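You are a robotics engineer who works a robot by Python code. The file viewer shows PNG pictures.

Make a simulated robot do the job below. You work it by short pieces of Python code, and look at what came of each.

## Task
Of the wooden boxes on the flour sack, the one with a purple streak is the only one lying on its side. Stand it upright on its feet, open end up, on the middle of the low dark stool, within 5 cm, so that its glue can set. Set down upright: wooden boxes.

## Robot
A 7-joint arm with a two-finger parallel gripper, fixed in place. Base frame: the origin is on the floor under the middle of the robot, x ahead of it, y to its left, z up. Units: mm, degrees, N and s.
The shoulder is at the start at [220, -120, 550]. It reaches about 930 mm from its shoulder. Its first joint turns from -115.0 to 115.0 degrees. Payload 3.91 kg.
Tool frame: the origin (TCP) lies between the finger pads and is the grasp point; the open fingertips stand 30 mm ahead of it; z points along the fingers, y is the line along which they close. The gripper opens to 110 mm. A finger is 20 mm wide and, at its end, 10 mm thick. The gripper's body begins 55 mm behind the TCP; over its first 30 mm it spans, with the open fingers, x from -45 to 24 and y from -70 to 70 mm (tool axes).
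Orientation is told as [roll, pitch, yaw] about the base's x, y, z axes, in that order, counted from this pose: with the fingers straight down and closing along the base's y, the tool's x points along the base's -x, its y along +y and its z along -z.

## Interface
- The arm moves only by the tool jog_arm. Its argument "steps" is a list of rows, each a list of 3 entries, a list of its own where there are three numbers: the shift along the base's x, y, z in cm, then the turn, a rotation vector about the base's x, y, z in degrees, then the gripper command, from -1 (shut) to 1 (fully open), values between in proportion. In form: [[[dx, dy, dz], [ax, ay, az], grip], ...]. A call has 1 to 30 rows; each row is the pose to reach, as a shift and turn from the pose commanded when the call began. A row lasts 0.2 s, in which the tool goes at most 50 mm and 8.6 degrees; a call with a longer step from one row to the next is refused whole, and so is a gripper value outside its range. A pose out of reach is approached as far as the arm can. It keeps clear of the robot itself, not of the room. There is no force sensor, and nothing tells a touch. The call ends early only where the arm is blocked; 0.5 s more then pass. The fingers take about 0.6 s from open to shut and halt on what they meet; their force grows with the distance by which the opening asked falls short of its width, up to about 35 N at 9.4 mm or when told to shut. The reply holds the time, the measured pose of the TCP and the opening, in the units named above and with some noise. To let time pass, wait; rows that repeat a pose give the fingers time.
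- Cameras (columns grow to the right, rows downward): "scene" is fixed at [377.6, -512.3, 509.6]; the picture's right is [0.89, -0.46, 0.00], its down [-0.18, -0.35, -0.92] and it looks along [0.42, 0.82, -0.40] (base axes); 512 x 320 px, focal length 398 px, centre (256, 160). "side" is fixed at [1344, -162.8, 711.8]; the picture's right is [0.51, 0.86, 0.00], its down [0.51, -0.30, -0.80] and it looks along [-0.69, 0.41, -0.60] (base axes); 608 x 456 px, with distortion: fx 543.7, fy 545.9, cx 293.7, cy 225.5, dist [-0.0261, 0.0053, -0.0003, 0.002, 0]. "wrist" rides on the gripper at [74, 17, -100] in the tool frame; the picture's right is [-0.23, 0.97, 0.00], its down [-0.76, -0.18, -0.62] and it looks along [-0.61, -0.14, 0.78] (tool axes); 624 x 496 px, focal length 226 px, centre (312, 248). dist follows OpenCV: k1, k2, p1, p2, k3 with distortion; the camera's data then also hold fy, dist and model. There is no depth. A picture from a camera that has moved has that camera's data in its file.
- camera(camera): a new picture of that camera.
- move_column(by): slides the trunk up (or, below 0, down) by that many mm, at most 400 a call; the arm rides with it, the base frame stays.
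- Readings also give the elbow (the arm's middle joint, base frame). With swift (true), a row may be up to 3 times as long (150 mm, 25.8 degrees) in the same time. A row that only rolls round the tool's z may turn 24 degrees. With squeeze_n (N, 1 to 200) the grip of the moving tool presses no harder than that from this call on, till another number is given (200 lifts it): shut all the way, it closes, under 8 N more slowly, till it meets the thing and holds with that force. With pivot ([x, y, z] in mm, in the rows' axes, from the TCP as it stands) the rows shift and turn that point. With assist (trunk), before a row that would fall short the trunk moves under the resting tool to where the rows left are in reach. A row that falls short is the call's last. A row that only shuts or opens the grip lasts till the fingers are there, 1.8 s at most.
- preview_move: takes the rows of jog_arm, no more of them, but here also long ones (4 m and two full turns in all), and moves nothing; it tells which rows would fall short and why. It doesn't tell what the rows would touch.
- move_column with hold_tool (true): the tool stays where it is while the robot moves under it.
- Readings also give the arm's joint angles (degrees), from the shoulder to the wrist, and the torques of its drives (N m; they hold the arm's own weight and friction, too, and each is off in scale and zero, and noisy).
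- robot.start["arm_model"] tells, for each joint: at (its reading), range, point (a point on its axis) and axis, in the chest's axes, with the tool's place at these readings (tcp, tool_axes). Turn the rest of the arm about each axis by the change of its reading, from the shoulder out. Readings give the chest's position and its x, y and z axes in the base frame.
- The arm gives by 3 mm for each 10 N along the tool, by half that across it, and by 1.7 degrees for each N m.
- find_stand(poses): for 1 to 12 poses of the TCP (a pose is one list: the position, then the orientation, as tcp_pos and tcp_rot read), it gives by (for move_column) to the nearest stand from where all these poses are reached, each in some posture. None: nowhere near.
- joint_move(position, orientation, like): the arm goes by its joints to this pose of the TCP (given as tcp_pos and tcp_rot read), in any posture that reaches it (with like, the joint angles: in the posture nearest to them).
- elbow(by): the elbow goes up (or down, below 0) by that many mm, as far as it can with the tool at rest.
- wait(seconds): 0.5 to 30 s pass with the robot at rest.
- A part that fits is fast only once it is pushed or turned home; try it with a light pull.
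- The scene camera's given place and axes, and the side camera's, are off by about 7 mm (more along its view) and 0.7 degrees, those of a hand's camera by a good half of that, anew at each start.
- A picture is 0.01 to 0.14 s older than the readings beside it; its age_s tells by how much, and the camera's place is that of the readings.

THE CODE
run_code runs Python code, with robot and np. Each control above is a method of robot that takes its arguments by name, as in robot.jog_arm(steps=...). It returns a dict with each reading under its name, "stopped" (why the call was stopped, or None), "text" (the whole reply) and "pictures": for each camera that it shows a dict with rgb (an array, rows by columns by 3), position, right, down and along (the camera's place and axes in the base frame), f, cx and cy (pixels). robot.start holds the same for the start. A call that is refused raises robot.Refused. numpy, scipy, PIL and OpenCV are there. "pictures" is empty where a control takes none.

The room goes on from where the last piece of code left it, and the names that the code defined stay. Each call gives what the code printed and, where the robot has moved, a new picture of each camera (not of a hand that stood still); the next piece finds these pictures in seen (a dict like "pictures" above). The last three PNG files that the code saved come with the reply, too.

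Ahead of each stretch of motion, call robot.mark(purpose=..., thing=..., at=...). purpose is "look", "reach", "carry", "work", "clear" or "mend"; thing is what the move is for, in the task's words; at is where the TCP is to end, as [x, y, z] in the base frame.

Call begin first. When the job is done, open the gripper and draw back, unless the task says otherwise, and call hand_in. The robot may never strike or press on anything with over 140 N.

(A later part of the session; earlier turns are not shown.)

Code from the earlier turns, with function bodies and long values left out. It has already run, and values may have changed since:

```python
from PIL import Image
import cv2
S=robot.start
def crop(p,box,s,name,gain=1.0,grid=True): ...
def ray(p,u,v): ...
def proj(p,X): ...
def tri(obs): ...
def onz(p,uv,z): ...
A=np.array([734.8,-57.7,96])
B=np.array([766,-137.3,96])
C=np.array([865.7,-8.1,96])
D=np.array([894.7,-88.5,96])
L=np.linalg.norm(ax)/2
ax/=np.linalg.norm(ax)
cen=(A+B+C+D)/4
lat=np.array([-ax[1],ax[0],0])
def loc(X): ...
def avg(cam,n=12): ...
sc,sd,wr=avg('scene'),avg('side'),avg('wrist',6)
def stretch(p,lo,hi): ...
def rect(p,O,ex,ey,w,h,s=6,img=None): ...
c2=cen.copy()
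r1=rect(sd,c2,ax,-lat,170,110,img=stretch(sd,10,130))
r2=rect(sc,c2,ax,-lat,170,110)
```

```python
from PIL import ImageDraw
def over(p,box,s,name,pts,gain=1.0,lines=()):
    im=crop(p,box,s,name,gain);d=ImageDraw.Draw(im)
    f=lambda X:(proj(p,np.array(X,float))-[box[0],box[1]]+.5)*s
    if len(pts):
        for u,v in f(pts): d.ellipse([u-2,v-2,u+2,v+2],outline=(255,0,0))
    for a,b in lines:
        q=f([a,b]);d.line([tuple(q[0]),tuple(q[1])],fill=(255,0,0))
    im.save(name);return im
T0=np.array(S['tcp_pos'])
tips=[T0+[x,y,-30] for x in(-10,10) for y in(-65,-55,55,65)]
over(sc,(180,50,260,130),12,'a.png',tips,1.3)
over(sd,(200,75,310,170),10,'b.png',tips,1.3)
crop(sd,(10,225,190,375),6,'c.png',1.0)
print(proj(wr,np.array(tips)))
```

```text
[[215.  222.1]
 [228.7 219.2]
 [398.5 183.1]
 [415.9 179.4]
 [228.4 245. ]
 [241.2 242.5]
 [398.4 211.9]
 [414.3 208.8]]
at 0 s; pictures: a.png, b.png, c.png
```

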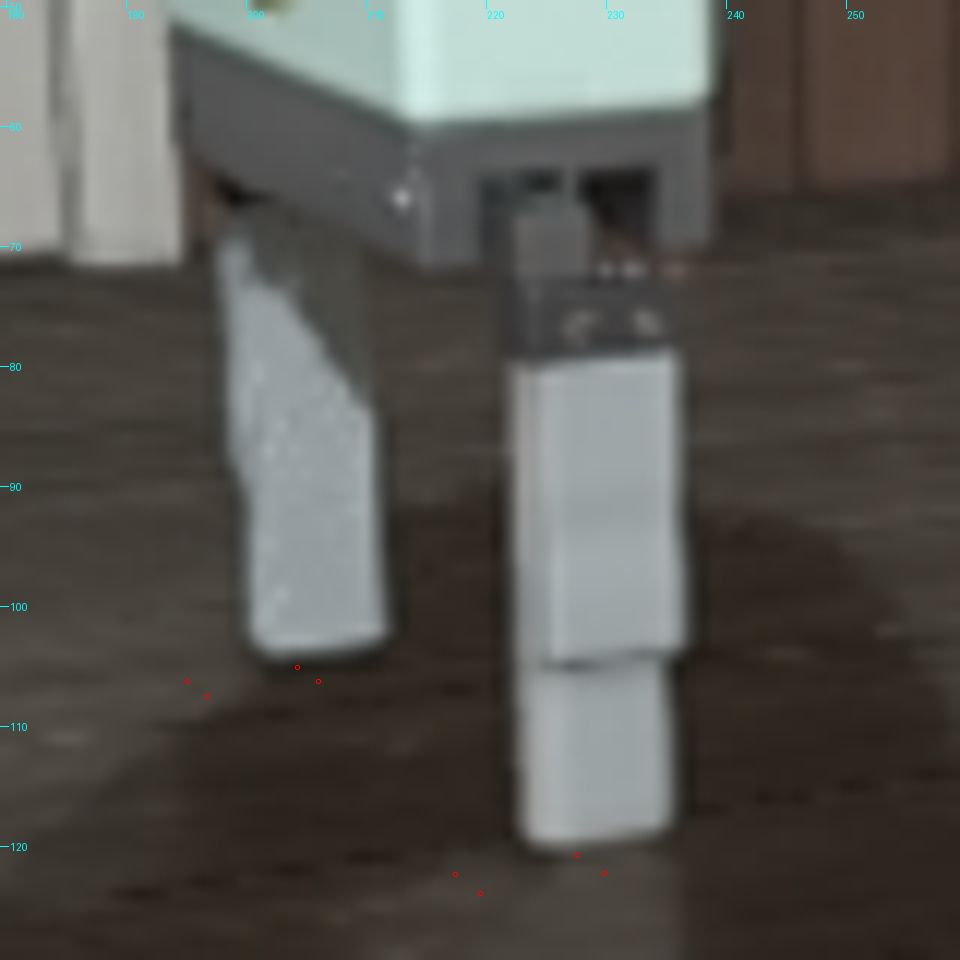

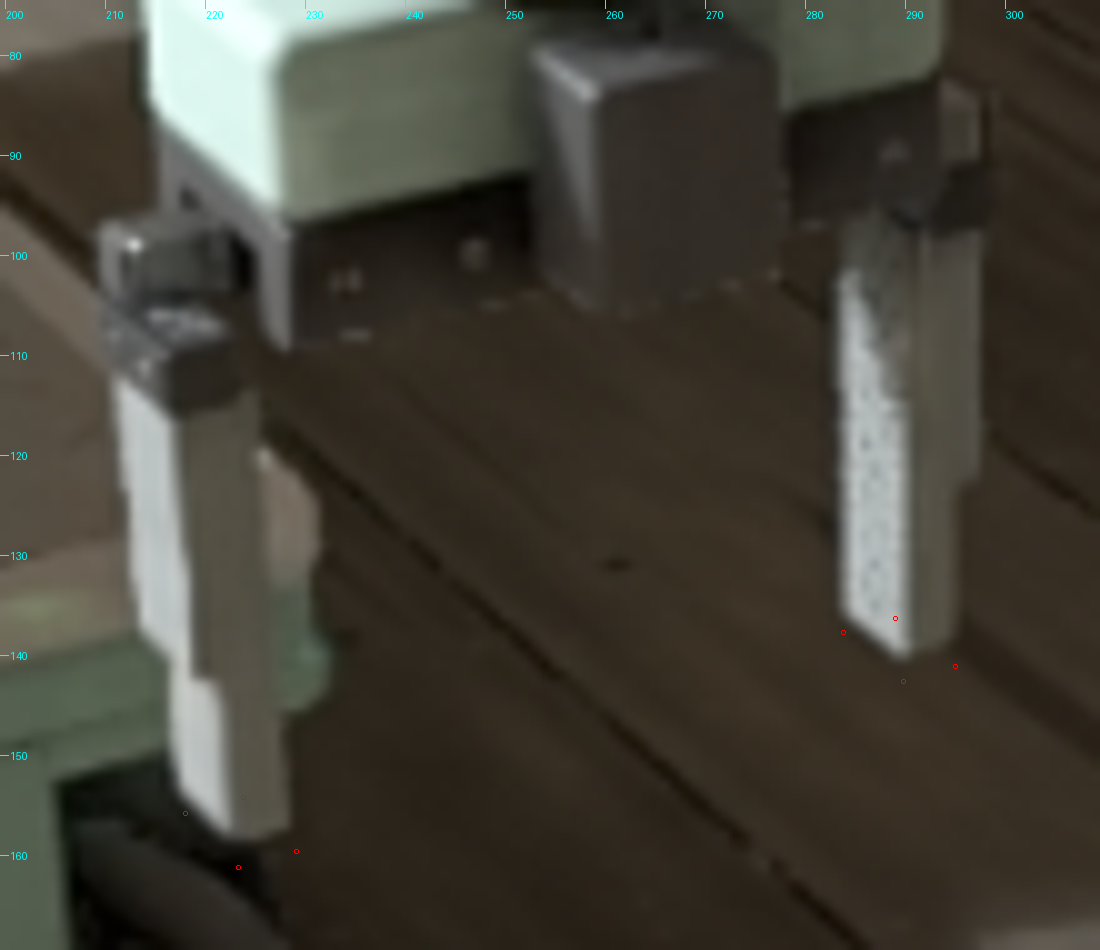

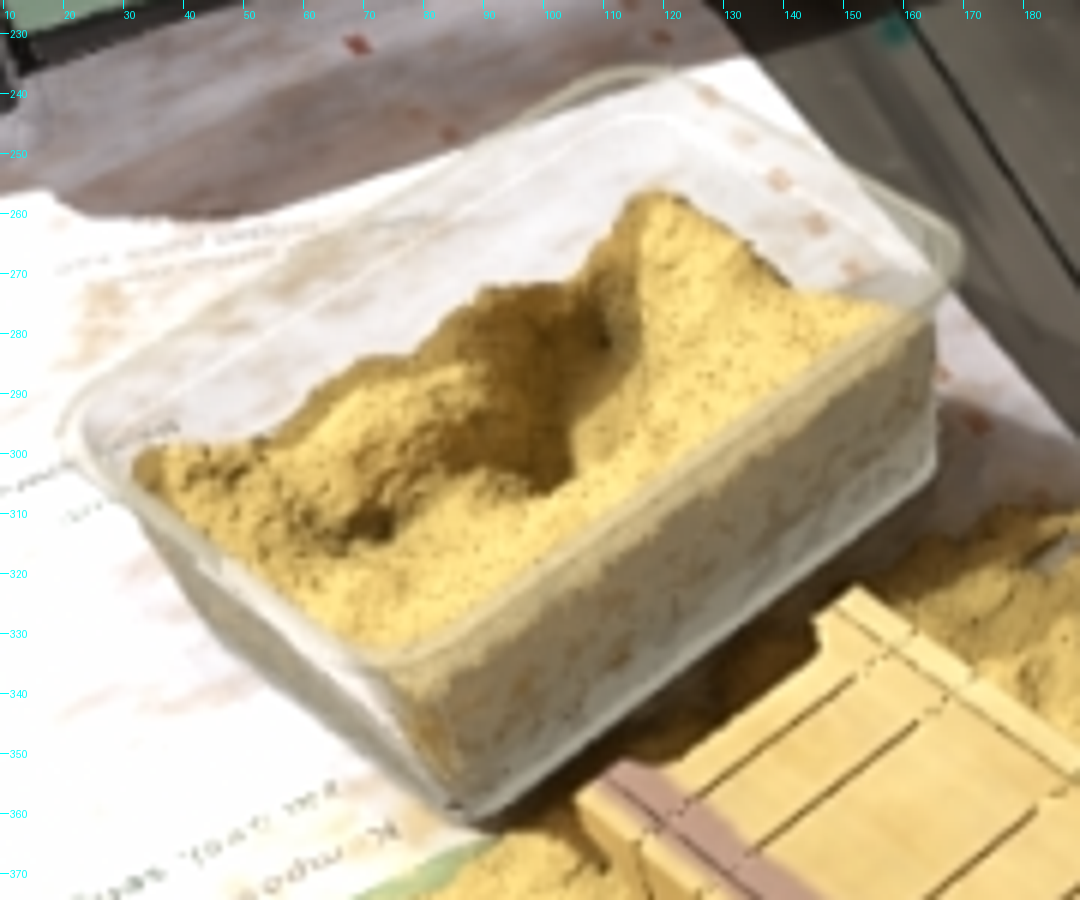

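```python
from scipy.optimize import least_squares
from scipy.spatial.transform import Rotation as Ro
def adj(p,d):
    q=dict(p);R=Ro.from_rotvec(np.radians(d[3:])).as_matrix()
    q['position']=p['position']+d[:3]
    for k in('right','down','along'):q[k]=R@p[k]
    return q
known=[(0,T0+[-10,-65,-30],(224.7,120.2)),(0,T0+[10,-65,-30],(235.6,118.6)),(0,T0+[-10,55,-30],(202,104.3)),(0,T0+[10,55,-30],(211.8,102.8)),
 (1,T0+[-10,-65,-30],(217,153.6)),(1,T0+[10,-65,-30],(222.5,158.7)),(1,T0+[10,-55,-30],(228.5,157.3)),(1,T0+[-10,55,-30],(283.6,135.8)),(1,T0+[10,55,-30],(289.7,140.6)),(1,T0+[10,65,-30],(295.2,139)),
 (2,T0+[-10,55,-30],(398,179)),(2,T0+[10,55,-30],(397.7,207.5)),(2,T0+[-10,-55,-30],(227,215.5)),(2,T0+[10,-55,-30],(240.3,238.5))]
free={'A':{0:(321,250.5),1:(152,322),2:(191.5,224)},
 'B':{0:(365,272),1:(105.3,357.5),2:(163,245.3)},
 'C':{0:(359.5,217.7),1:(216,368),2:(247.8,272)},
 'D':{0:(401.5,236),1:(169.5,409.5)},
 's1':{0:(187.5,144.5),1:(409.7,197),2:(581.5,104)},
 's2':{0:(273.3,166),1:(355.7,280),2:(383,234.5)},
 's3':{0:(295.3,150.5),1:(425.7,305)},
 's4':{0:(215.5,131.7),1:(470.5,214.3),2:(595.5,175.5)},
 'tip':{1:(225,380),2:(259.5,234.5)},
 'leg1':{0:(214.5,179.5),2:(473,141.5)},
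 'leg2':{0:(256.3,192.3),1:(372.7,303)}}
cams=[sc,sd,wr];names=list(free)
X0=np.array([tri([(cams[i],uv) for i,uv in free[n].items()])[0] for n in names])
def res(v):
    cs=[adj(cams[i],v[6*i:6*i+6]) for i in range(3)];X=v[18:].reshape(-1,3);r=[]
    for i,W,uv in known: r+=list((proj(cs[i],W)[0]-uv)/(0.8 if i<2 else 2.5))
    for n,x in zip(names,X):
        for i,uv in free[n].items(): r+=list((proj(cs[i],x)[0]-uv)/0.6)
    for i,s in enumerate((1,1,.55)): r+=list(v[6*i:6*i+3]/(5*s))+list(v[6*i+3:6*i+6]/(.5*s))
    r+=list((X[:4,2]-X[:4,2].mean())/1)+list((X[4:8,2]-X[4:8,2].mean())/.7)+list(X[-2:,2]/1)
    return np.array(r)
o=least_squares(res,np.r_[np.zeros(18),X0.ravel()])
np.set_printoptions(precision=2)
print(o.x[:18].reshape(3,6),o.cost);print(o.fun)
XX=dict(zip(names,o.x[18:].reshape(-1,3)))
for n in names:print(n,XX[n])
dsc,dsd,dwr=o.x[:18].reshape(3,6)
SC,SD,WR=adj(sc,dsc),adj(sd,dsd),adj(wr,dwr)
A,B,C,D=[XX[k] for k in 'ABCD'];ax=C+D-A-B;ax[2]=0;L=np.linalg.norm(ax)/2;ax/=2*L;lat=np.array([-ax[1],ax[0],0]);cen=(A+B+C+D)/4
print('box',cen,L,np.linalg.norm(A-B),np.linalg.norm(C-D),np.degrees(np.arctan2(ax[1],ax[0])))
s=[XX['s%d'%i] for i in(1,2,3,4)];stc=np.mean(s,0);e=s[0]-s[1]+s[3]-s[2];print('stool',stc,np.linalg.norm(e)/2,np.linalg.norm(s[1]-s[2]),np.degrees(np.arctan2(e[1],e[0])))
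print('tub',tri([(SC,(341,302)),(SD,(73,335))]), tri([(SD,(169,268)),(WR,(202,132))]),tri([(SD,(73,335)),(WR,(135,206))]))
```

```text
[[-4.17  1.5  -1.13 -0.33  0.25  0.46]
 [-2.71  0.78 -0.67  0.1  -0.37  0.05]
 [ 1.12  0.61  2.77 -0.32 -0.12  0.13]] 13.796266044356575
[ 0.69  0.16 -0.14  0.19  0.23 -0.43 -0.47 -0.07  0.46 -0.37  0.18  0.15
 -0.   -0.13 -0.2  -0.48 -0.3  -0.31 -0.62 -0.12 -0.33  0.12 -0.26  0.24
  0.83 -0.35  0.43 -0.18 -1.42 -0.44 -0.37  1.21 -0.09  0.44  0.38  0.54
  1.03 -0.43 -0.88  0.55 -0.03  0.36  0.02  0.25  0.25 -0.36  0.07 -0.68
 -0.27 -0.1   0.45 -0.43  0.29  0.77 -0.13 -0.53  0.47  0.07 -0.29 -0.41
  0.31  0.17  0.56 -0.19 -0.03 -0.45 -1.85  0.11  0.19  0.52 -0.17  0.46
 -0.19 -0.01  0.26  0.03  0.67  0.96  0.31 -0.19  0.31 -0.01 -0.01 -0.29
 -0.83  0.3  -0.23 -0.66  0.49  0.92 -0.54  0.16 -0.13  0.19 -0.75  0.1
  0.41  0.22  1.01 -1.17 -0.45  0.48  0.32 -0.38  0.7  -0.65  0.37 -0.29
 -0.32  0.23  0.4  -0.19]
A [730.08 -53.62  87.22]
B [ 761.08 -133.62   86.52]
C [859.98  -3.12  87.61]
D [890.04 -84.21  86.25]
s1 [674.69 506.92  98.5 ]
s2 [818.11 269.01  98.03]
s3 [921.25 330.85  98.01]
s4 [779.82 570.35  98.4 ]
tip [826.63  19.78   8.05]
leg1 [728.22 446.8    0.4 ]
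leg2 [800.98 328.83  -0.19]
box [810.3  -68.64  86.9 ] 138.7392814230484 85.79464184818644 86.49441669333959 21.104442129681537
stool [798.47 419.28  98.23] 277.9694429345552 120.26186376825753 120.82241955097743
tub (array([ 688.8, -165.3,   82.2]), [0.4, 0.4]) (array([601.29,  24.46,  65.14]), [5.7, 5.7]) (array([ 681.44, -158.85,   64.93]), [9.9, 9.9])
at 0 s; pictures: none, as the robot has not moved
```

```python
def prof(p,O,e,w,ts,ws):
    g=p['rgb'].astype(np.float32).mean(2)
    W=O+ts[:,None,None]*e+ws[None,:,None]*w
    uv=proj(p,W.reshape(-1,3)).reshape(len(ts),len(ws),2).astype(np.float32)
    return cv2.remap(g,uv[...,0],uv[...,1],cv2.INTER_CUBIC).mean(1)
from scipy.ndimage import median_filter
from scipy.signal import find_peaks
def dips(ts,y):
    d=median_filter(y,121)-y;pk,_=find_peaks(d,height=2,distance=60);out=[]
    for k in pk:
        s=slice(max(k-25,0),k+26);w=np.clip(d[s]-d[k]*.25,0,None);out.append((round(float((ts[s]*w).sum()/w.sum()),2),round(float(d[k]))))
    return out
ts=np.arange(-75,75,.1)
print('lying side ',dips(ts,prof(SD,cen,ax,lat,ts,np.arange(-15,20,.5))))
print('lying scene',dips(ts,prof(SC,cen,ax,lat,ts,np.arange(-15,20,.5))))
# standing box front face in the scene camera
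print(tri([(SC,(462,229)),(SD,(103,441))]),tri([(SC,(462,229)),(WR,(152.5,270))]))
p0=onz(SC,(462,229),139.5);print(p0)
a=onz(SC,(459.5,241.7),116);b=onz(SC,(511,261.3),116);e=(b-a)/np.linalg.norm(b-a);print(a,b,e)
O=a.copy();O[2]=70
print('standing',dips(ts,prof(SC,O,np.array([0,0,-1.]),e,ts,np.arange(8,40,.5))))
r=rect(SC,O+e*30,e,np.array([0,0,-1.]),100,170);Image.fromarray(r).save('a.png')
c2=cen.copy();c2[2]=9
print('floor far',dips(ts,prof(SD,c2,ax,lat,ts,np.arange(-5,28,.5))))
print('floor near',dips(ts,prof(SC,c2,ax,lat,ts,np.arange(0,28,.5))))
crop(stretch(sc,20,110),(325,250,370,290),20,'b.png')
```

```text
lying side  [(-62.0, 7), (-46.31, 82), (-22.62, 91), (20.52, 94), (45.54, 90), (60.63, 5)]
lying scene [(-70.56, 10), (-60.94, 6), (-45.52, 22), (-22.04, 20), (20.68, 13), (46.27, 16)]
(array([ 928.78, -170.67,  138.94]), [1.6, 1.6]) (array([ 837.67, -191.85,  137.92]), [53.2, 53.2])
[ 927.94 -169.33  139.5 ]
[ 926.5  -171.24  116.  ] [ 952.77 -242.45  116.  ] [ 0.35 -0.94  0.  ]
standing [(-69.05, 9), (-46.14, 53), (-28.74, 2), (-22.36, 52), (-15.66, 2), (20.71, 46), (45.8, 38), (60.82, 15)]
floor far [(-34.64, 63), (-6.54, 68), (22.9, 4), (64.1, 13), (74.32, 3)]
floor near [(-61.92, 30), (-48.66, 12), (-25.18, 14), (31.98, 2), (50.71, 11)]
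at 0 s; pictures: a.png, b.png
```

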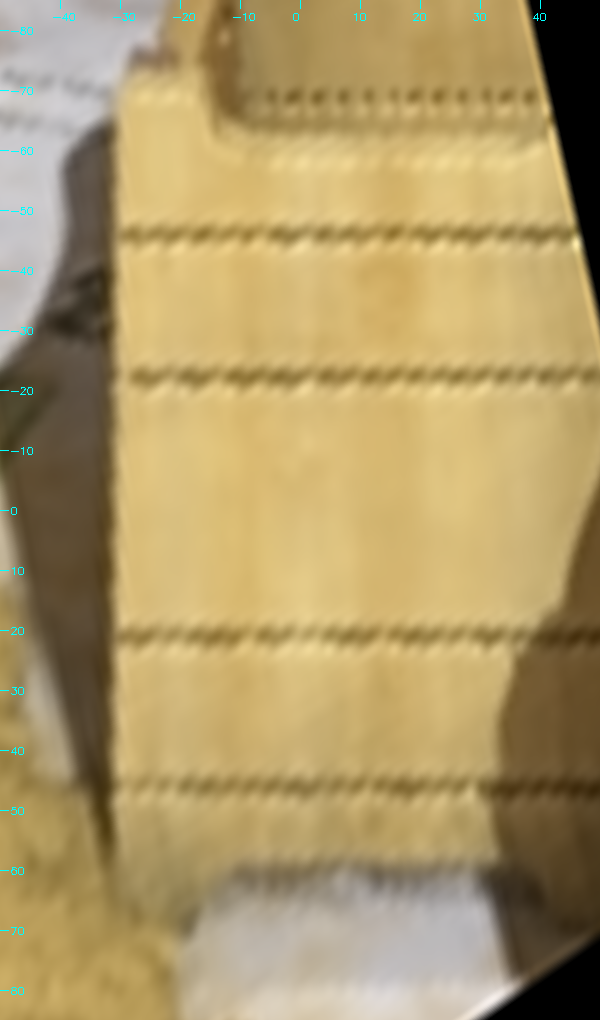

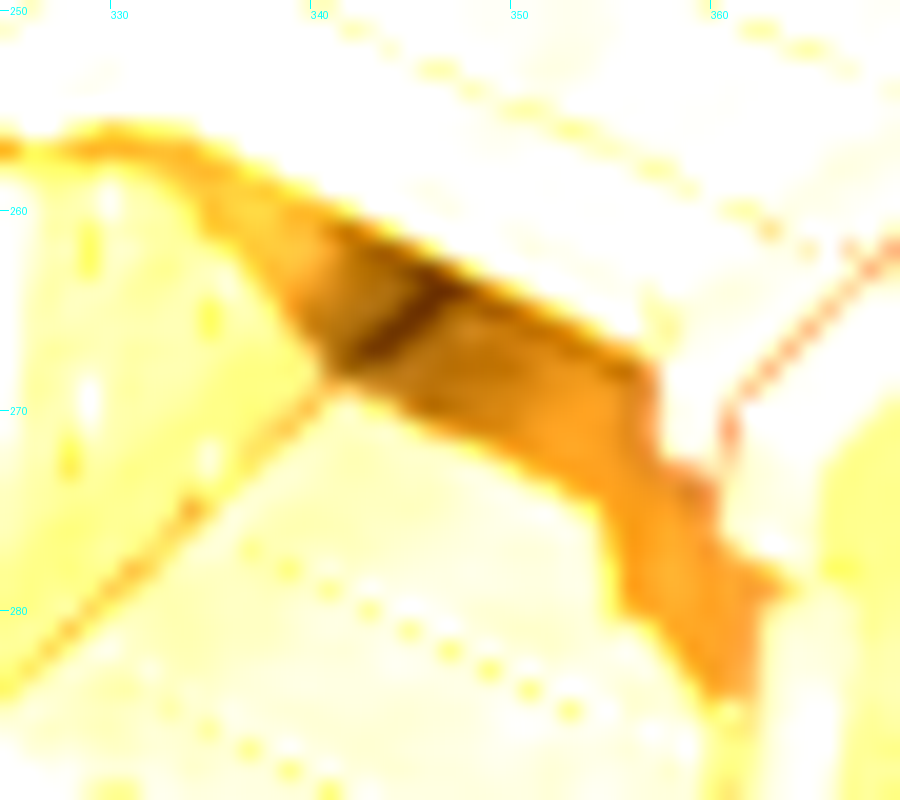

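```python
for nm,X in [('w bottom corner',onz(WR,(152.7,269.5),1)),('w bottom corner2',onz(WR,(136,280.5),1)),('w top',onz(WR,(116,315),139.5)),('w top2',onz(WR,(95.5,327.5),139.5)),('sc edge',onz(SC,(511,301),139.5)),('box2',onz(SC,(462,229),139.5)),('tub',np.array([688.8,-165.3,82])),('tub2',onz(SD,(169,268),82)),('glue',XX['tip'])]: print(nm,X,loc(X))
AM=S['arm_model'];q0=np.array(AM['at']);PT=np.array(AM['point']);AXS=np.array(AM['axis']);AXS/=np.linalg.norm(AXS,axis=1)[:,None]
CH=np.array(S['chest position']);CR=np.array(S['chest axes']).T
Rt0=np.array(AM['tool_axes']).T
def fk(q,dz=0):
    R=np.eye(3);t=np.zeros(3);pts=[]
    for i in range(7):
        pts.append(R@PT[i]+t)
        Ri=Ro.from_rotvec(AXS[i]*np.radians(q[i]-q0[i])).as_matrix()
        t=t+R@(PT[i]-Ri@PT[i]);R=R@Ri
    f=lambda x:CH+CR@x+[0,0,dz]
    return f(R@AM['tcp']+t),CR@R@Rt0,[f(x) for x in pts]
Rdown=np.diag([-1.,1,-1])
def Rof(rpy): return Ro.from_euler('xyz',rpy,degrees=True).as_matrix()@Rdown
def rpy(R): return Ro.from_matrix(R@Rdown).as_euler('xyz',degrees=True)
RG=np.array(AM['range'])
def ik(p,R,q,dz=0,w=.02):
    def r(x):
        a,b,_=fk(x,dz);return np.r_[a-p,np.degrees(Ro.from_matrix(b@R.T).as_rotvec())*3,(x-q)*w]
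    o=least_squares(r,np.clip(q,RG[:,0]+.1,RG[:,1]-.1),bounds=(RG[:,0],RG[:,1]));return o.x,np.linalg.norm(o.fun[:6])
Rz=lambda a:Ro.from_euler('z',a,degrees=True).as_matrix();Ry=lambda a:Ro.from_euler('y',a,degrees=True).as_matrix()
for th in(0,10,20):
    Rg=Rz(21.1)@Ry(-th)@Rdown;pg=np.array([cen[0],cen[1],58])-8*ax
    qg,e=ik(pg,Rg,q0);print(th,'grasp',qg,e)
    Rp=Rz(30.8+180)@Ry(90-th)@Rdown;pp=np.array([stc[0],stc[1],176])
    for seed in([-45,80,0,40,-150,45,-10],[-45,80,0,40,-20,-45,-150],[-45,80,0,40,150,45,10],[-45,80,0,40,20,-45,150]):
        print('   place',*ik(pp,Rp,np.array(seed,float)))
    print(rpy(Rg),rpy(Rp))
```

```text
w bottom corner [ 873.97 -293.38    1.  ] [ -21.52 -232.59    1.  ]
w bottom corner2 [ 900.09 -364.49    1.  ] [ -22.75 -308.34    1.  ]
w top [ 872.26 -292.44  139.5 ] [ -22.78 -231.1   139.5 ]
w top2 [ 902.29 -372.8   139.5 ] [ -23.7  -316.88  139.5 ]
sc edge [ 840.43 -308.31  139.5 ] [ -58.19 -234.44  139.5 ]
box2 [ 927.94 -169.33  139.5 ] [  73.5 -136.3  139.5]
tub [ 688.8 -165.3   82. ] [-148.15  -46.43   82.  ]
tub2 [615.76  15.7   82.  ] [-151.12  148.73   82.  ]
glue [826.63  19.78   8.05] [47.08 76.61  8.05]
0 grasp [ -1.68  86.36   5.65  63.64 -11.18  30.49  -9.42] 0.017570049686690917
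   place [ -48.89  102.87   -4.44   41.23 -156.58   55.     -9.38] 0.0035785056166419108
   place [ -63.27  109.26  -45.08   41.28   55.99  -43.96 -172.  ] 0.14120093388875038
   place [-31.09 109.23  44.9   41.23 164.    56.35 -34.18] 0.02690522212736306
   place [-45.63 102.87   3.89  41.2   16.81 -56.2  166.55] 0.004831766413691845
solution.py:74: UserWarning: Gimbal lock detected. Setting third angle to zero since it is not possible to uniquely determine all angles.
[ 0.   0.  21.1] [149.2  90.    0. ]
10 grasp [  1.66  83.74   8.54  73.38 -19.16  14.4   -4.32] 0.017023755949766062
   place [ -48.31   96.13   -2.73   49.89 -156.53   47.19  -10.46] 0.0021701981611802847
   place [ -61.07  100.1   -32.     49.88   40.27  -39.25 -172.  ] 0.05658823401636513
   place [-23.49 109.89  61.09  49.89 164.    49.35 -52.58] 0.05668564488937112
   place [-44.28  96.26   6.12  49.86  18.21 -48.77 163.86] 0.0040603167948599925
[ -0.  -10.   21.1] [  -0.    80.  -149.2]
20 grasp [  2.35  82.58   7.08  80.59 -29.53  -1.77   5.96] 0.018191868344244536
   place [ -47.49   91.37   -1.39   53.81 -154.16   36.87  -13.98] 0.0015992886255178382
   place [ -59.45   94.44  -27.29   53.8    33.16  -29.93 -172.  ] 0.0414944263057781
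   place [-18.5  122.57  96.16  53.81 164.    41.91 -90.83] 0.1518894974946369
   place [-43.19  91.61   7.63  53.79  22.64 -38.84 158.85] 0.0026719781688295434
[  0.  -20.   21.1] [  -0.    70.  -149.2]
at 0 s; pictures: none, as the robot has not moved
```

```python
cmd={'p':np.array(S['tcp_pos'],float),'R':Rof(S['tcp_rot'])}
def rows(poses,g,base=None):
    base=base or cmd
    gs=g if hasattr(g,'__len__') else [g]*len(poses)
    return [[((p-base['p'])/10).tolist(),Ro.from_matrix(R@base['R'].T).as_rotvec(degrees=True).tolist(),float(gg)] for (p,R),gg in zip(poses,gs)]
def go(poses,g,**k):
    r=robot.jog_arm(steps=rows(poses,g),**k);cmd['p'],cmd['R']=poses[-1][0].copy(),poses[-1][1].copy();print(r['text']);return r
def slerp(Ra,Rb,t): return Ro.from_rotvec(t*Ro.from_matrix(Rb@Ra.T).as_rotvec()).as_matrix()@Ra
def bez(Pn,t):
    Q=[np.array(x,float) for x in Pn]
    while len(Q)>1:Q=[(1-t)*a+t*b for a,b in zip(Q,Q[1:])]
    return Q[0]
sm=lambda t:t*t*(3-2*t)
def steps(poses,base=None):
    base=base or cmd
    L=[(base['p'],base['R'])]+list(poses)
    return np.array([[np.linalg.norm(b[0]-a[0]),np.degrees(Ro.from_matrix(b[1]@a[1].T).magnitude())] for a,b in zip(L,L[1:])])
TH=8
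Rg=Rz(21.1)@Ry(-TH)@Rdown;pg=np.array([cen[0],cen[1],57])-6*ax
pre=pg-Rg[:,2]*95
n=13
ap=[(bez([cmd['p'],cmd['p']*.45+pre*.55+[0,0,70],pre-Rg[:,2]*90,pre],sm(t)),slerp(cmd['R'],Rg,sm(min(1,t*1.1)))) for t in np.arange(1,n+1)/n]
print(steps(ap).max(0),pre)
pv=robot.preview_move(steps=rows(ap+[(pg,Rg)],1));print(pv['text'],pv.keys())
if steps(ap).max(0)[0]<50:
    robot.mark(purpose='reach',thing='wooden box with a purple streak',at=pg.tolist())
    r=go(ap,1)
```

```text
[45.44  2.85] [792.36 -75.56 151.08]
every row is in reach dict_keys(['stopped', 'text', 'every row is in reach', 'pictures'])
clock: 3.6
tcp_pos: [792.6, -75.5, 152.5]
tcp_rot: [0.0, -8.1, 20.8]
width: 110.1
joint angles: [1.0, 69.6, 6.7, 86.0, -12.3, 17.2, -8.3]
joint torques: [-0.14, -25.83, -0.61, -3.12, 0.65, 0.25, -0.1]
elbow: [592.1, -122.7, 648.2]
joints allow a turn about the tool's z of: [240.0, -200.0]
trunk travel left (down, up): [-125.0, 865.0]
chest position: [219.4, -0.6, 548.7]
chest axes: [[1.0, 0.0, -0.0012], [0.0, 1.0, 0.0005], [0.0012, -0.0005, 1.0]]
at 4 s; pictures: scene, wrist, side
```

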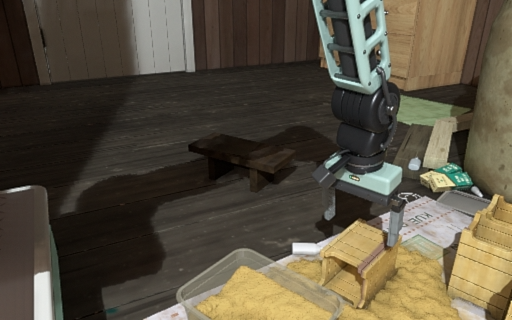

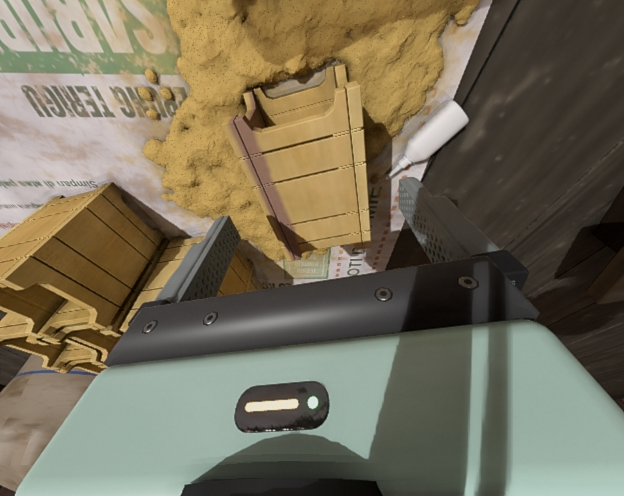

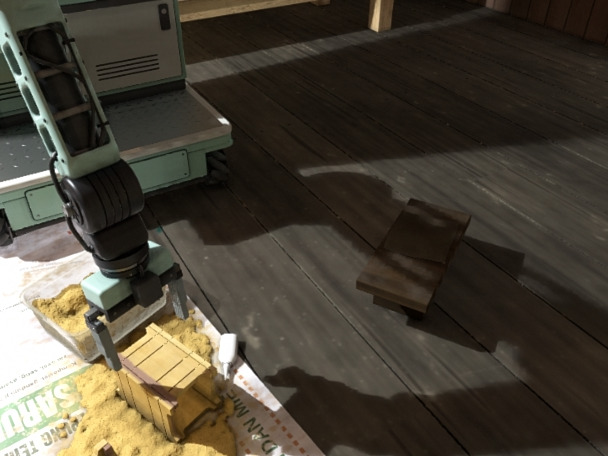

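```python
Rstart=Rof(S['tcp_rot'])
def wadj(p,r):
    R=Rof(r['tcp_rot'])@Rstart.T
    return adj(p,np.r_[R@dwr[:3],R@dwr[3:]])
W1=wadj(seen['wrist'],r)
def boxl(c,a,l,u):
    V=lambda i,j,k:c+i*69.4*a+j*43*l+k*43*u
    out=[]
    for i in(-1,1):
        for j in(-1,1): out+=[(V(-1,i,j),V(1,i,j)),(V(i,-1,j),V(i,1,j)),(V(i,j,-1),V(i,j,1))]
    return out
bc=cen-[0,0,43];up=np.array([0,0,1.])
over(W1,(200,45,420,275),5,'a.png',[],1.0,boxl(bc,ax,lat,up))
Image.fromarray(rect(W1,cen,ax,-lat,170,110)).save('b.png')
# carry plan
Rp=Rz(30.8+180)@Ry(90-TH)@Rdown
zp=stc[2]+69.4+6
pp=np.array([stc[0],stc[1],zp])
qa,_=ik(pg+[0,0,90],Rg,np.array(r['joint angles']));qb,_=ik(pp+[0,0,45],Rp,np.array([-45,90,0,45,-150,45,-10.]))
print(qa,qb)
for t in np.linspace(0,1,11):
    p,R,_=fk(qa+(qb-qa)*t);print(round(t,1),p,R[:,2],R[:,0])
```

```text
[  0.66  71.71   7.17  81.68 -12.28  19.59  -8.65] [ -48.56   89.84   -2.86   57.81 -157.62   50.59   -9.15]
0.0 [804.7 -70.8 147. ] [ 0.13  0.05 -0.99] [-0.92 -0.36 -0.14]
0.1 [804.07 -51.85 136.23] [ 0.12 -0.06 -0.99] [-0.78 -0.63 -0.06]
0.2 [809.93 -33.88 129.74] [ 0.17 -0.18 -0.97] [-0.56 -0.83  0.05]
0.3 [822.42 -12.65 128.38] [ 0.26 -0.28 -0.93] [-0.31 -0.93  0.19]
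0.4 [839.84  16.12 132.49] [ 0.39 -0.34 -0.85] [-0.06 -0.94  0.35]
0.5 [858.71  55.95 141.81] [ 0.55 -0.35 -0.76] [ 0.16 -0.85  0.5 ]
0.6 [874.18 108.9  155.45] [ 0.71 -0.29 -0.64] [ 0.31 -0.69  0.65]
0.7 [880.71 174.98 171.96] [ 0.84 -0.16 -0.51] [ 0.38 -0.48  0.79]
0.8 [872.86 251.96 189.45] [ 0.93  0.03 -0.38] [ 0.37 -0.27  0.89]
0.9 [846.28 335.43 205.73] [ 0.93  0.26 -0.25] [ 0.28 -0.07  0.96]
1.0 [798.47 419.28 218.63] [ 0.85  0.51 -0.14] [0.12 0.07 0.99]
at 4 s; pictures: a.png, b.png
```

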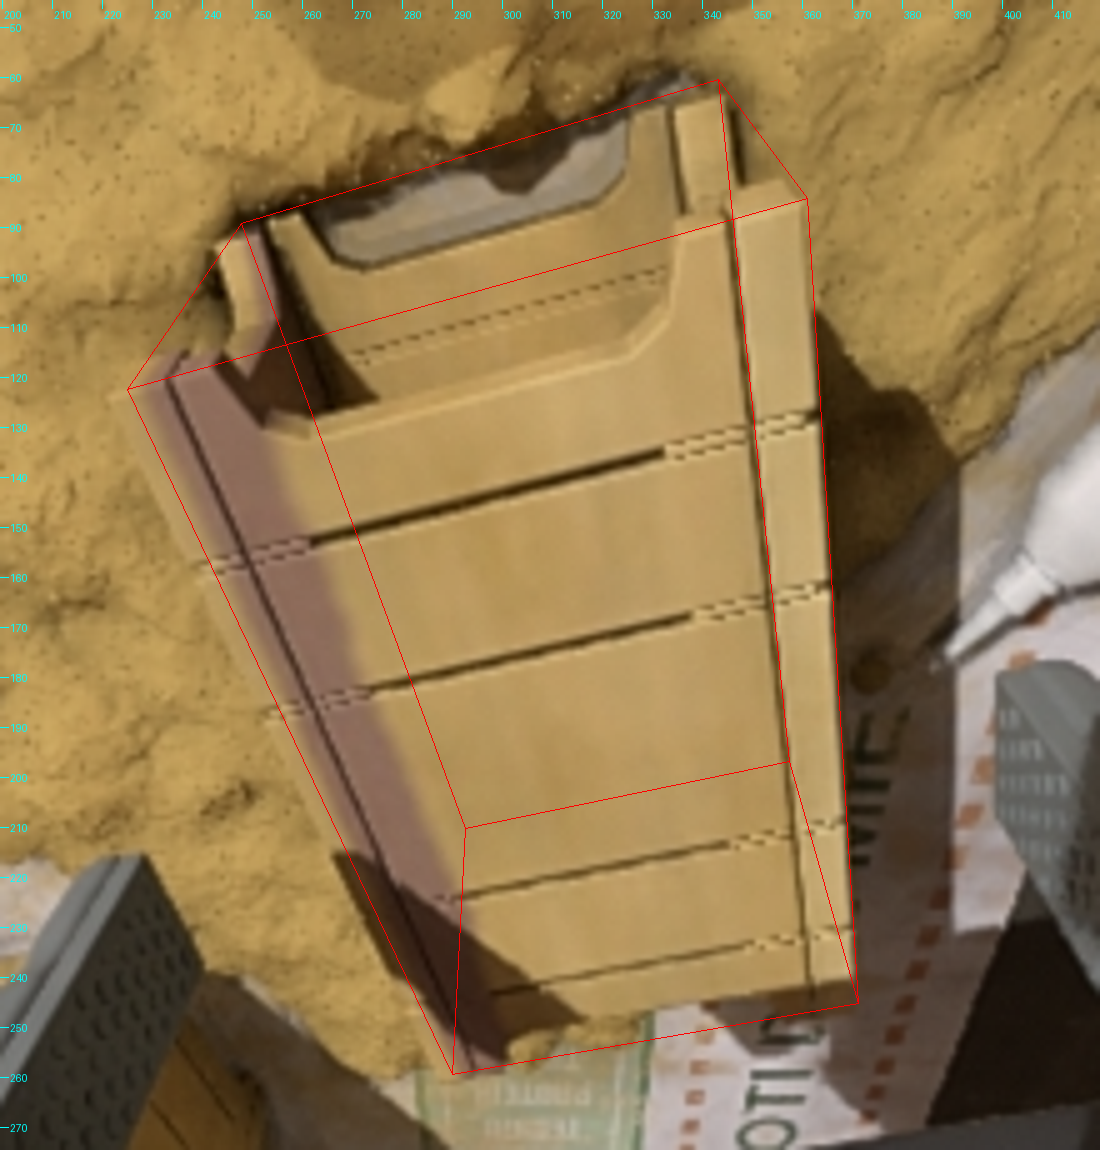

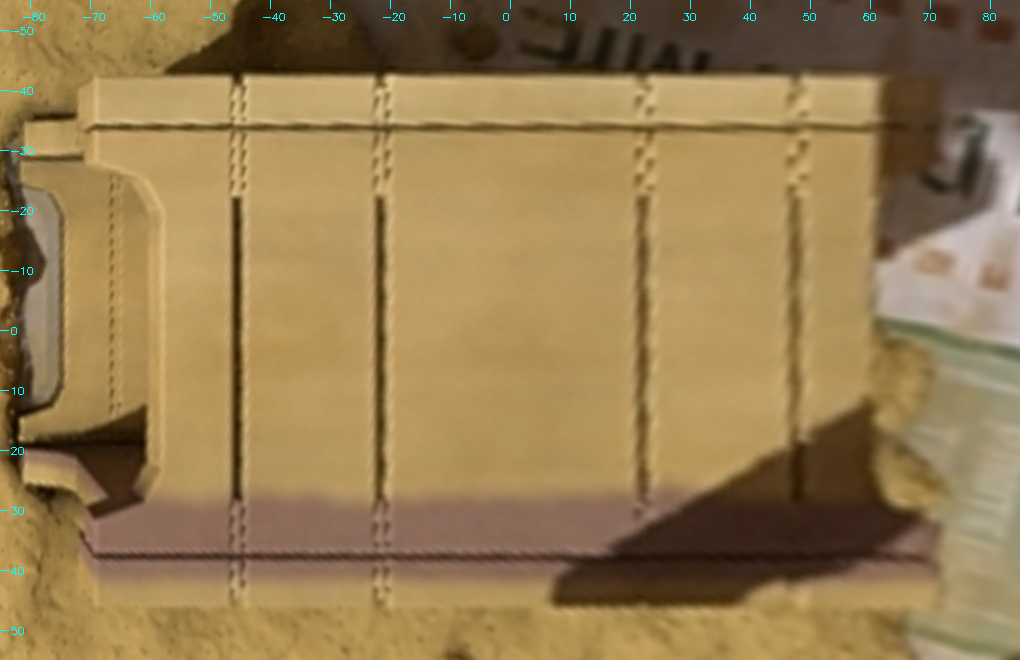

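```python
pg=np.array([cen[0],cen[1],57])-5.5*ax-1.2*lat
Rg=Rz(21.0)@Ry(-TH)@Rdown
def carry(pg,Rg,pe,Rp,n=30):
    qa,_=ik(pg+[0,0,90],Rg,np.array([0.7,71.7,7,81.7,-12,19.6,-8.6]));qb,_=ik(pe,Rp,np.array([-48,90,-3,58,-157,50,-9.]))
    ss=np.linspace(0,1,201);Rs=[fk(qa+(qb-qa)*s)[1] for s in ss]
    arc=np.r_[0,np.cumsum([np.degrees(Ro.from_matrix(b@a.T).magnitude()) for a,b in zip(Rs,Rs[1:])])]
    v=np.array([0,0,0,.2,.5,.8]+[1]*(n-10)+[.85,.6,.35,.1]);u=np.cumsum(v)/v.sum()
    sp=np.interp(u*arc[-1],arc,ss)
    ctrl=[pg,pg+[0,0,170],pg+[0,20,260],pe+[0,-130,90],pe+[0,0,60],pe]
    tt=np.linspace(0,1,400);PP=np.array([bez(ctrl,t) for t in tt]);al=np.r_[0,np.cumsum(np.linalg.norm(np.diff(PP,axis=0),axis=1))]
    w=np.array([.3,.65,.9]+[1]*(n-9)+[.9,.8,.65,.5,.3,.12]);w=np.cumsum(w)/w.sum()
    out=[(bez(ctrl,np.interp(a*al[-1],al,tt)),fk(qa+(qb-qa)*s)[1]) for a,s in zip(w,sp)]
    for i in range(3):out[i]=(out[i][0],Rg)
    out[-1]=(pe,Rp)
    return out,arc[-1]
pe=pp+[0,0,25]
cp,tot=carry(pg,Rg,pe,Rp);print(tot,steps(cp,{'p':pg,'R':Rg}).max(0))
corn=np.array([bc+i*69.4*ax+j*43*lat+k*43*up for i in(-1,1) for j in(-1,1) for k in(-1,1)]);cl=(corn-pg)@Rg
q=np.array(r['joint angles'])
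for p,R in cp:
    q,e=ik(p,R,q);c=p+cl@R.T;print(p.round(),q.round(),round(e,1),'low',c[:,2].min().round(),'ymin',c[:,1].min().round(),'ymax',c[:,1].max().round())
print(robot.preview_move(steps=rows([(pg,Rg)]+cp[1:],1))['text'])
```

```text
192.73227226352108 [25.12  8.24]
[806. -72.  65.] [  0.  83.   7.  72. -13.  18.  -9.] 0.0 low 8.0 ymin -134.0 ymax -4.0
[806. -72.  81.] [  0.  81.   7.  74. -13.  18.  -9.] 0.0 low 25.0 ymin -134.0 ymax -3.0
[806. -71. 103.] [  0.  78.   7.  77. -12.  18.  -9.] 0.0 low 47.0 ymin -133.0 ymax -2.0
[806. -68. 128.] [ -0.  74.   7.  79. -13.  19.  -9.] 0.0 low 71.0 ymin -132.0 ymax 2.0
[805. -63. 153.] [ -2.  71.   6.  81. -14.  21. -10.] 0.0 low 94.0 ymin -131.0 ymax 11.0
[805. -55. 177.] [ -4.  68.   5.  83. -17.  23. -12.] 0.0 low 114.0 ymin -129.0 ymax 25.0
[805. -42. 199.] [ -7.  66.   4.  84. -20.  25. -14.] 0.0 low 131.0 ymin -123.0 ymax 43.0
[805. -26. 217.] [-11.  63.   2.  85. -23.  27. -16.] 0.0 low 145.0 ymin -112.0 ymax 64.0
[804.  -6. 233.] [-15.  62.   1.  85. -26.  29. -17.] 0.0 low 156.0 ymin -95.0 ymax 85.0
[804.  16. 245.] [-19.  61.  -1.  85. -30.  31. -19.] 0.0 low 163.0 ymin -75.0 ymax 108.0
[804.  39. 255.] [-24.  61.  -3.  84. -33.  32. -20.] 0.0 low 168.0 ymin -51.0 ymax 129.0
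[803.  63. 262.] [-28.  61.  -5.  84. -37.  33. -21.] 0.0 low 171.0 ymin -24.0 ymax 150.0
[803.  88. 267.] [-32.  61.  -7.  83. -41.  34. -21.] 0.0 low 173.0 ymin 4.0 ymax 169.0
[802. 113. 271.] [-37.  62.  -9.  82. -44.  34. -22.] 0.0 low 174.0 ymin 25.0 ymax 197.0
[802. 138. 273.] [-41.  63. -11.  81. -48.  35. -23.] 0.0 low 173.0 ymin 46.0 ymax 225.0
[802. 163. 274.] [-45.  65. -13.  80. -52.  34. -23.] 0.0 low 173.0 ymin 69.0 ymax 252.0
[801. 188. 274.] [-49.  67. -15.  79. -57.  34. -23.] 0.0 low 172.0 ymin 93.0 ymax 278.0
[801. 213. 274.] [-53.  69. -18.  78. -61.  33. -22.] 0.0 low 170.0 ymin 120.0 ymax 301.0
[801. 238. 272.] [-56.  71. -21.  76. -66.  32. -21.] 0.0 low 169.0 ymin 148.0 ymax 323.0
[800. 263. 270.] [-60.  73. -24.  75. -71.  31. -20.] 0.0 low 167.0 ymin 178.0 ymax 344.0
[800. 288. 266.] [-63.  76. -27.  73. -77.  30. -17.] 0.0 low 166.0 ymin 209.0 ymax 364.0
[799. 313. 262.] [-66.  79. -31.  72. -83.  28. -14.] 0.0 low 163.0 ymin 242.0 ymax 382.0
[799. 337. 256.] [-68.  83. -34.  69. -90.  27.  -9.] 0.0 low 161.0 ymin 276.0 ymax 399.0
[799. 361. 249.] [-69.  87. -37.  67. -99.  27.  -3.] 0.0 low 157.0 ymin 302.0 ymax 422.0
[799. 382. 241.] [ -70.   90.  -39.   64. -108.   28.    3.] 0.0 low 152.0 ymin 324.0 ymax 444.0
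[799. 399. 231.] [ -70.   93.  -41.   61. -118.   31.    9.] 0.0 low 147.0 ymin 343.0 ymax 462.0
[798. 411. 220.] [ -69.   96.  -42.   58. -126.   33.   13.] 0.0 low 140.0 ymin 357.0 ymax 475.0
[798. 418. 209.] [ -68.   99.  -43.   56. -131.   35.   16.] 0.0 low 132.0 ymin 364.0 ymax 482.0
[798. 419. 202.] [ -67.  101.  -44.   54. -134.   37.   17.] 0.0 low 126.0 ymin 366.0 ymax 484.0
[798. 419. 199.] [ -67.  101.  -44.   54. -135.   37.   17.] 0.0 low 124.0 ymin 366.0 ymax 484.0
would fall short: row 28 (row 28: the arm is stretched; short by 13.0 mm and 298.0 degrees; another posture of the arm reaches the last pose; with assist the robot looks for a place from which the rows are in reach)
at 4 s; pictures: scene, wrist, side
```

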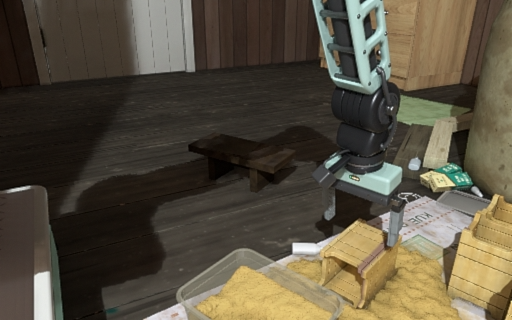

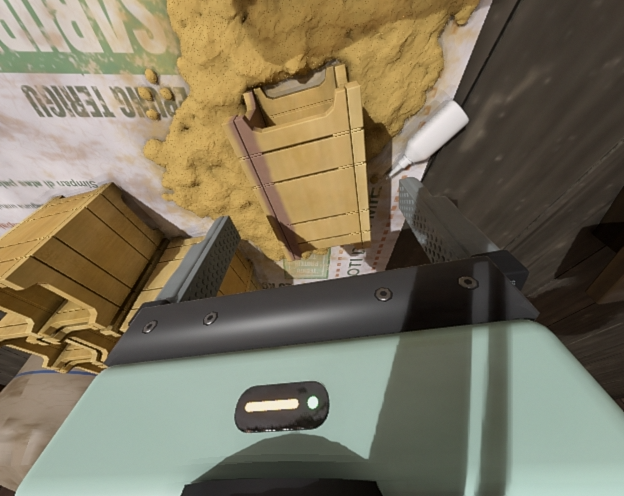

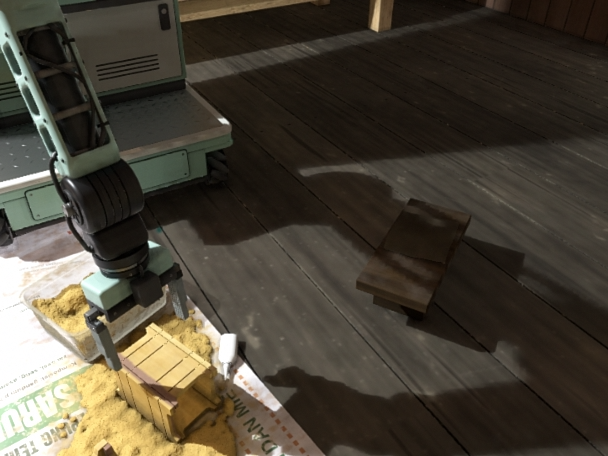

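```python
def rows(poses,g,base=None):
    base=base or cmd
    gs=g if hasattr(g,'__len__') else [g]*len(poses);out=[];prev=np.zeros(3)
    for (p,R),gg in zip(poses,gs):
        v=Ro.from_matrix(R@base['R'].T).as_rotvec(degrees=True);m=np.linalg.norm(v)
        if m>1e-6:
            v2=v*(m-360)/m
            if np.linalg.norm(v2-prev)<np.linalg.norm(v-prev):v=v2
        prev=v;out.append([((p-base['p'])/10).tolist(),v.tolist(),float(gg)])
    return out
rw=rows(cp,-1,{'p':pg,'R':Rg});rv=np.array([x[1] for x in rw]);print(np.linalg.norm(np.diff(rv,axis=0),axis=1),rv[-1])
print(robot.preview_move(steps=rows([(pg,Rg)]+cp[2:]+[(pp-[0,0,3],Rp)],1))['text'])
print(robot.preview_move(steps=rows([(pg,Rg)]+cp[3:]+[(pp,Rp),(pp-Rp[:,2]*110+[0,0,30],Rp)],1))['text'])
```

```text
[0.   0.   1.65 4.12 6.59 8.24 8.24 8.24 8.24 8.24 8.24 8.24 8.25 8.26
 8.27 8.28 8.3  8.33 8.37 8.42 8.48 8.56 8.67 8.8  8.97 7.78 5.6  3.31
 0.95] [-119.12  -57.84  131.93]
every row is in reach
every row is in reach
at 4 s; pictures: scene, wrist, side
```

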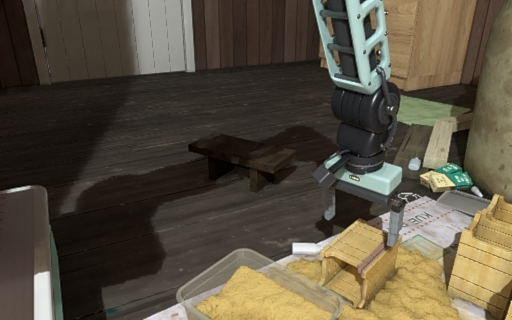

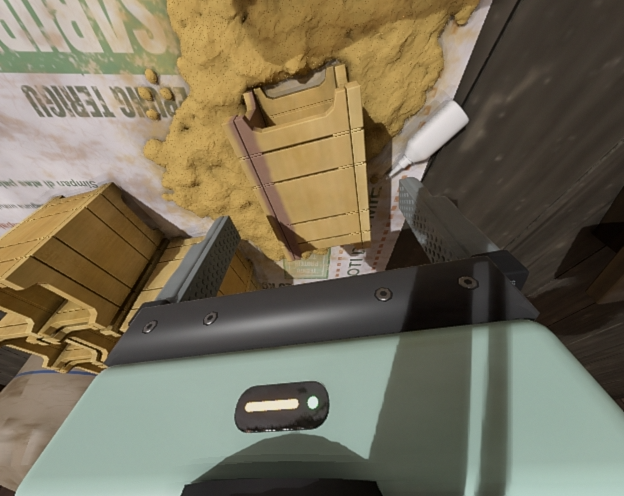

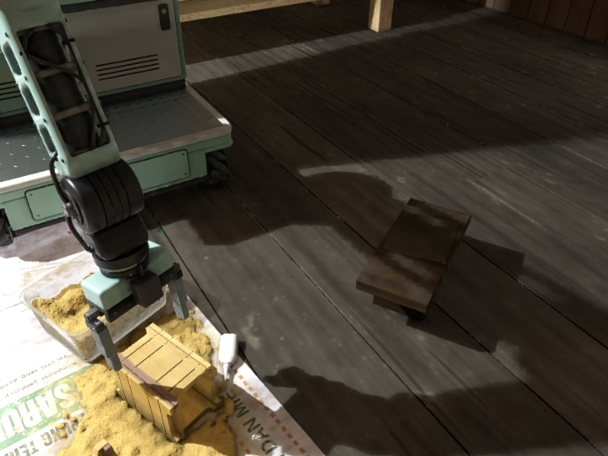

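```python
robot.mark(purpose='reach',thing='wooden box with a purple streak',at=pg.tolist())
p0,R0=cmd['p'].copy(),cmd['R'].copy()
ps=[(p0+(pg-p0)*sm(t),slerp(R0,Rg,min(1,2*t))) for t in np.arange(1,7)/6]
r=go(ps+[(pg,Rg)],[1]*6+[-1],squeeze_n=25)
```

```text
clock: 6.7
tcp_pos: [803.7, -71.5, 59.9]
tcp_rot: [-0.1, -8.1, 20.9]
width: 87.8
joint angles: [0.0, 83.8, 6.4, 71.8, -12.5, 17.2, -8.8]
joint torques: [0.09, -25.31, -0.36, -3.9, 0.57, 0.12, -0.18]
elbow: [602.7, -115.2, 552.2]
joints allow a turn about the tool's z of: [240.0, -200.0]
trunk travel left (down, up): [-125.0, 865.0]
chest position: [219.4, -0.5, 548.7]
chest axes: [[1.0, 0.0, -0.0012], [0.0, 1.0, 0.0004], [0.0012, -0.0004, 1.0]]
at 7 s; pictures: scene, wrist, side
```

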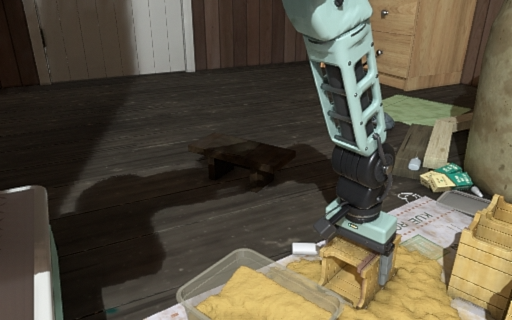

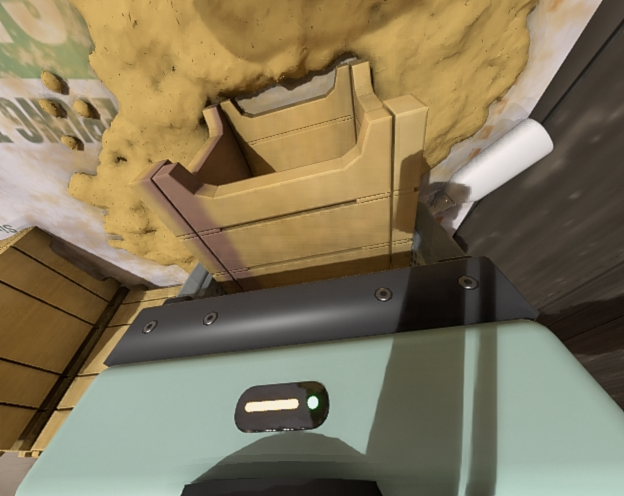

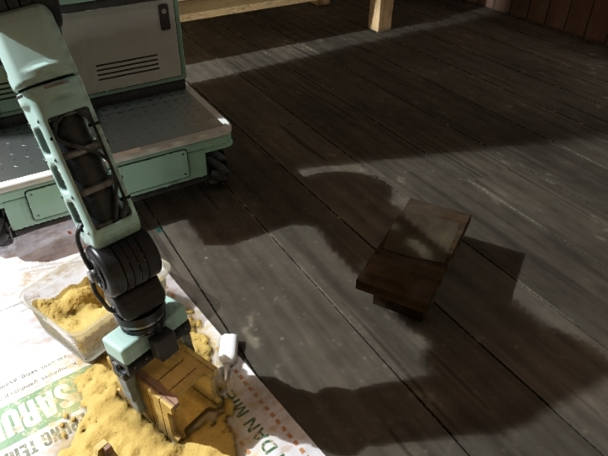

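```python
Wg=wadj(seen['wrist'],r);rg=r
Tm=np.array(r['tcp_pos']);Rm=Rof(r['tcp_rot'])
off=bc-Tm;off-=lat*(off@lat);bt=Rm.T@off;print(off,bt)
pp=np.array([stc[0],stc[1],stc[2]+69.4])-Rp@bt;print(pp)
pe=pp+[0,0,25]
def carry2(pg,Rg,pe,Rp,n=30):
    qa,_=ik(pg+[0,0,90],Rg,np.array([0.7,71.7,7,81.7,-12,19.6,-8.6]));qb,_=ik(pe,Rp,np.array([-48,90,-3,58,-157,50,-9.]))
    ss=np.linspace(0,1,201);Rs=[fk(qa+(qb-qa)*s)[1] for s in ss]
    rv=np.array([x[1] for x in rows([(pg,R) for R in Rs],0,{'p':pg,'R':Rg})])
    arc=np.r_[0,np.cumsum(np.linalg.norm(np.diff(rv,axis=0),axis=1))]
    v=np.array([0,0,0,.2,.5,.8]+[1]*(n-10)+[.85,.6,.35,.1]);u=np.cumsum(v)/v.sum()
    sp=np.interp(u*arc[-1],arc,ss)
    ctrl=[pg,pg+[0,0,170],pg+[0,20,250],pe+[0,-130,80],pe+[0,0,55],pe]
    tt=np.linspace(0,1,400);PP=np.array([bez(ctrl,t) for t in tt]);al=np.r_[0,np.cumsum(np.linalg.norm(np.diff(PP,axis=0),axis=1))]
    w=np.array([.3,.65,.9]+[1]*(n-9)+[.9,.8,.65,.5,.3,.12]);w=np.cumsum(w)/w.sum()
    out=[(bez(ctrl,np.interp(a*al[-1],al,tt)),fk(qa+(qb-qa)*s)[1]) for a,s in zip(w,sp)]
    for i in range(3):out[i]=(out[i][0],Rg)
    out[-1]=(pe,Rp);return out
cp=carry2(pg,Rg,pe,Rp);rw=rows(cp,-1);mx=np.linalg.norm(np.diff([x[1] for x in rw],axis=0),axis=1).max()
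pv=robot.preview_move(steps=rw)['text'];print(mx,pv)
if mx<8.55 and 'every row' in pv:
    robot.mark(purpose='carry',thing='wooden box with a purple streak',at=pp.tolist())
    r=go(cp,-1)
```

```text
[  6.7    2.59 -16.  ] [-4.86  0.06 16.85]
[784.69 411.13 174.79]
8.501711226126028 every row is in reach
clock: 14.4
tcp_pos: [784.7, 411.6, 201.3]
tcp_rot: [-1.1, 81.8, -150.6]
width: 87.8
joint angles: [-70.4, 99.8, -45.2, 60.6, -135.5, 39.0, 21.7]
joint torques: [-1.42, -27.64, -7.66, -2.32, 0.72, 1.71, -0.16]
elbow: [369.0, 222.5, 456.5]
joints allow a turn about the tool's z of: [190.0, -90.0]
trunk travel left (down, up): [-125.0, 865.0]
chest position: [220.7, 0.3, 549.3]
chest axes: [[1.0, 0.0, -0.001], [0.0, 1.0, -0.0003], [0.001, 0.0003, 1.0]]
at 14 s; pictures: scene, wrist, side
```

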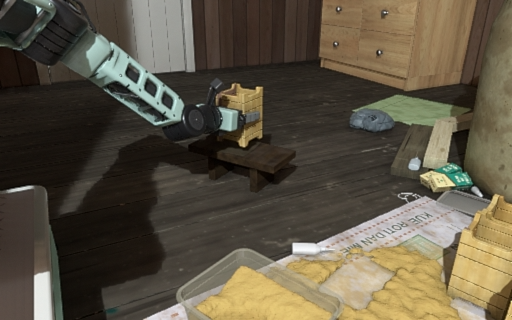

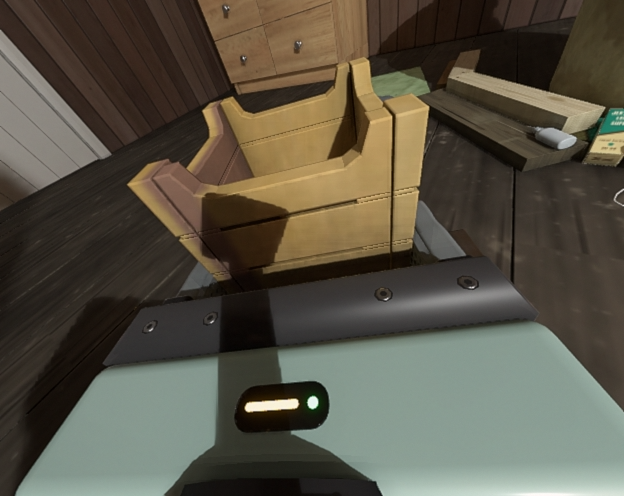

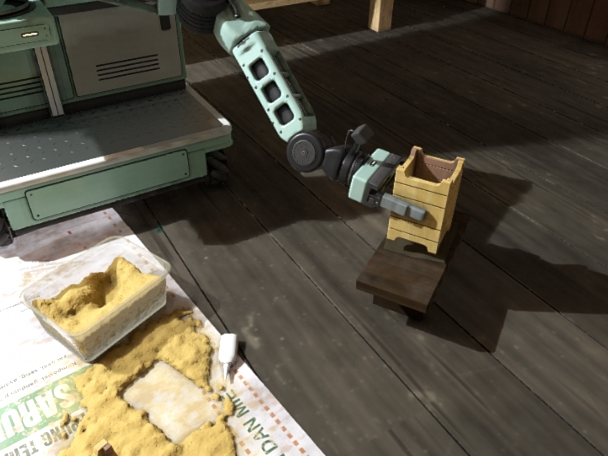

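```python
Tn=np.array(r['tcp_pos']);Rn=Rof(r['tcp_rot'])
M=Rn@Rm.T;c1=Tn+Rn@bt;a1,l1,u1=M@ax,M@lat,M@up;print(c1,a1,l1,u1)
S2=adj(avg('scene',5),dsc);D2=adj(avg('side',5),dsd);W2=wadj(seen['wrist'],r)
over(S2,(185,65,305,185),9,'a.png',[],1.3,boxl(c1,a1,l1,u1))
over(D2,(360,135,490,275),8,'b.png',[],1.3,boxl(c1,a1,l1,u1))
i1=over(Wg,(110,45,450,300),3,'c.png',[],1.0,boxl(bc,ax,lat,up));i2=over(W2,(110,45,450,300),3,'c.png',[],1.0,boxl(c1,a1,l1,u1))
Image.fromarray(np.vstack([np.array(i1),np.array(i2)])).save('c.png')
```

```text
[798.49 419.68 194.09] [-0. -0. -1.] [ 0.51 -0.86  0.  ] [-0.86 -0.51  0.  ]
at 14 s; pictures: a.png, b.png, c.png
```

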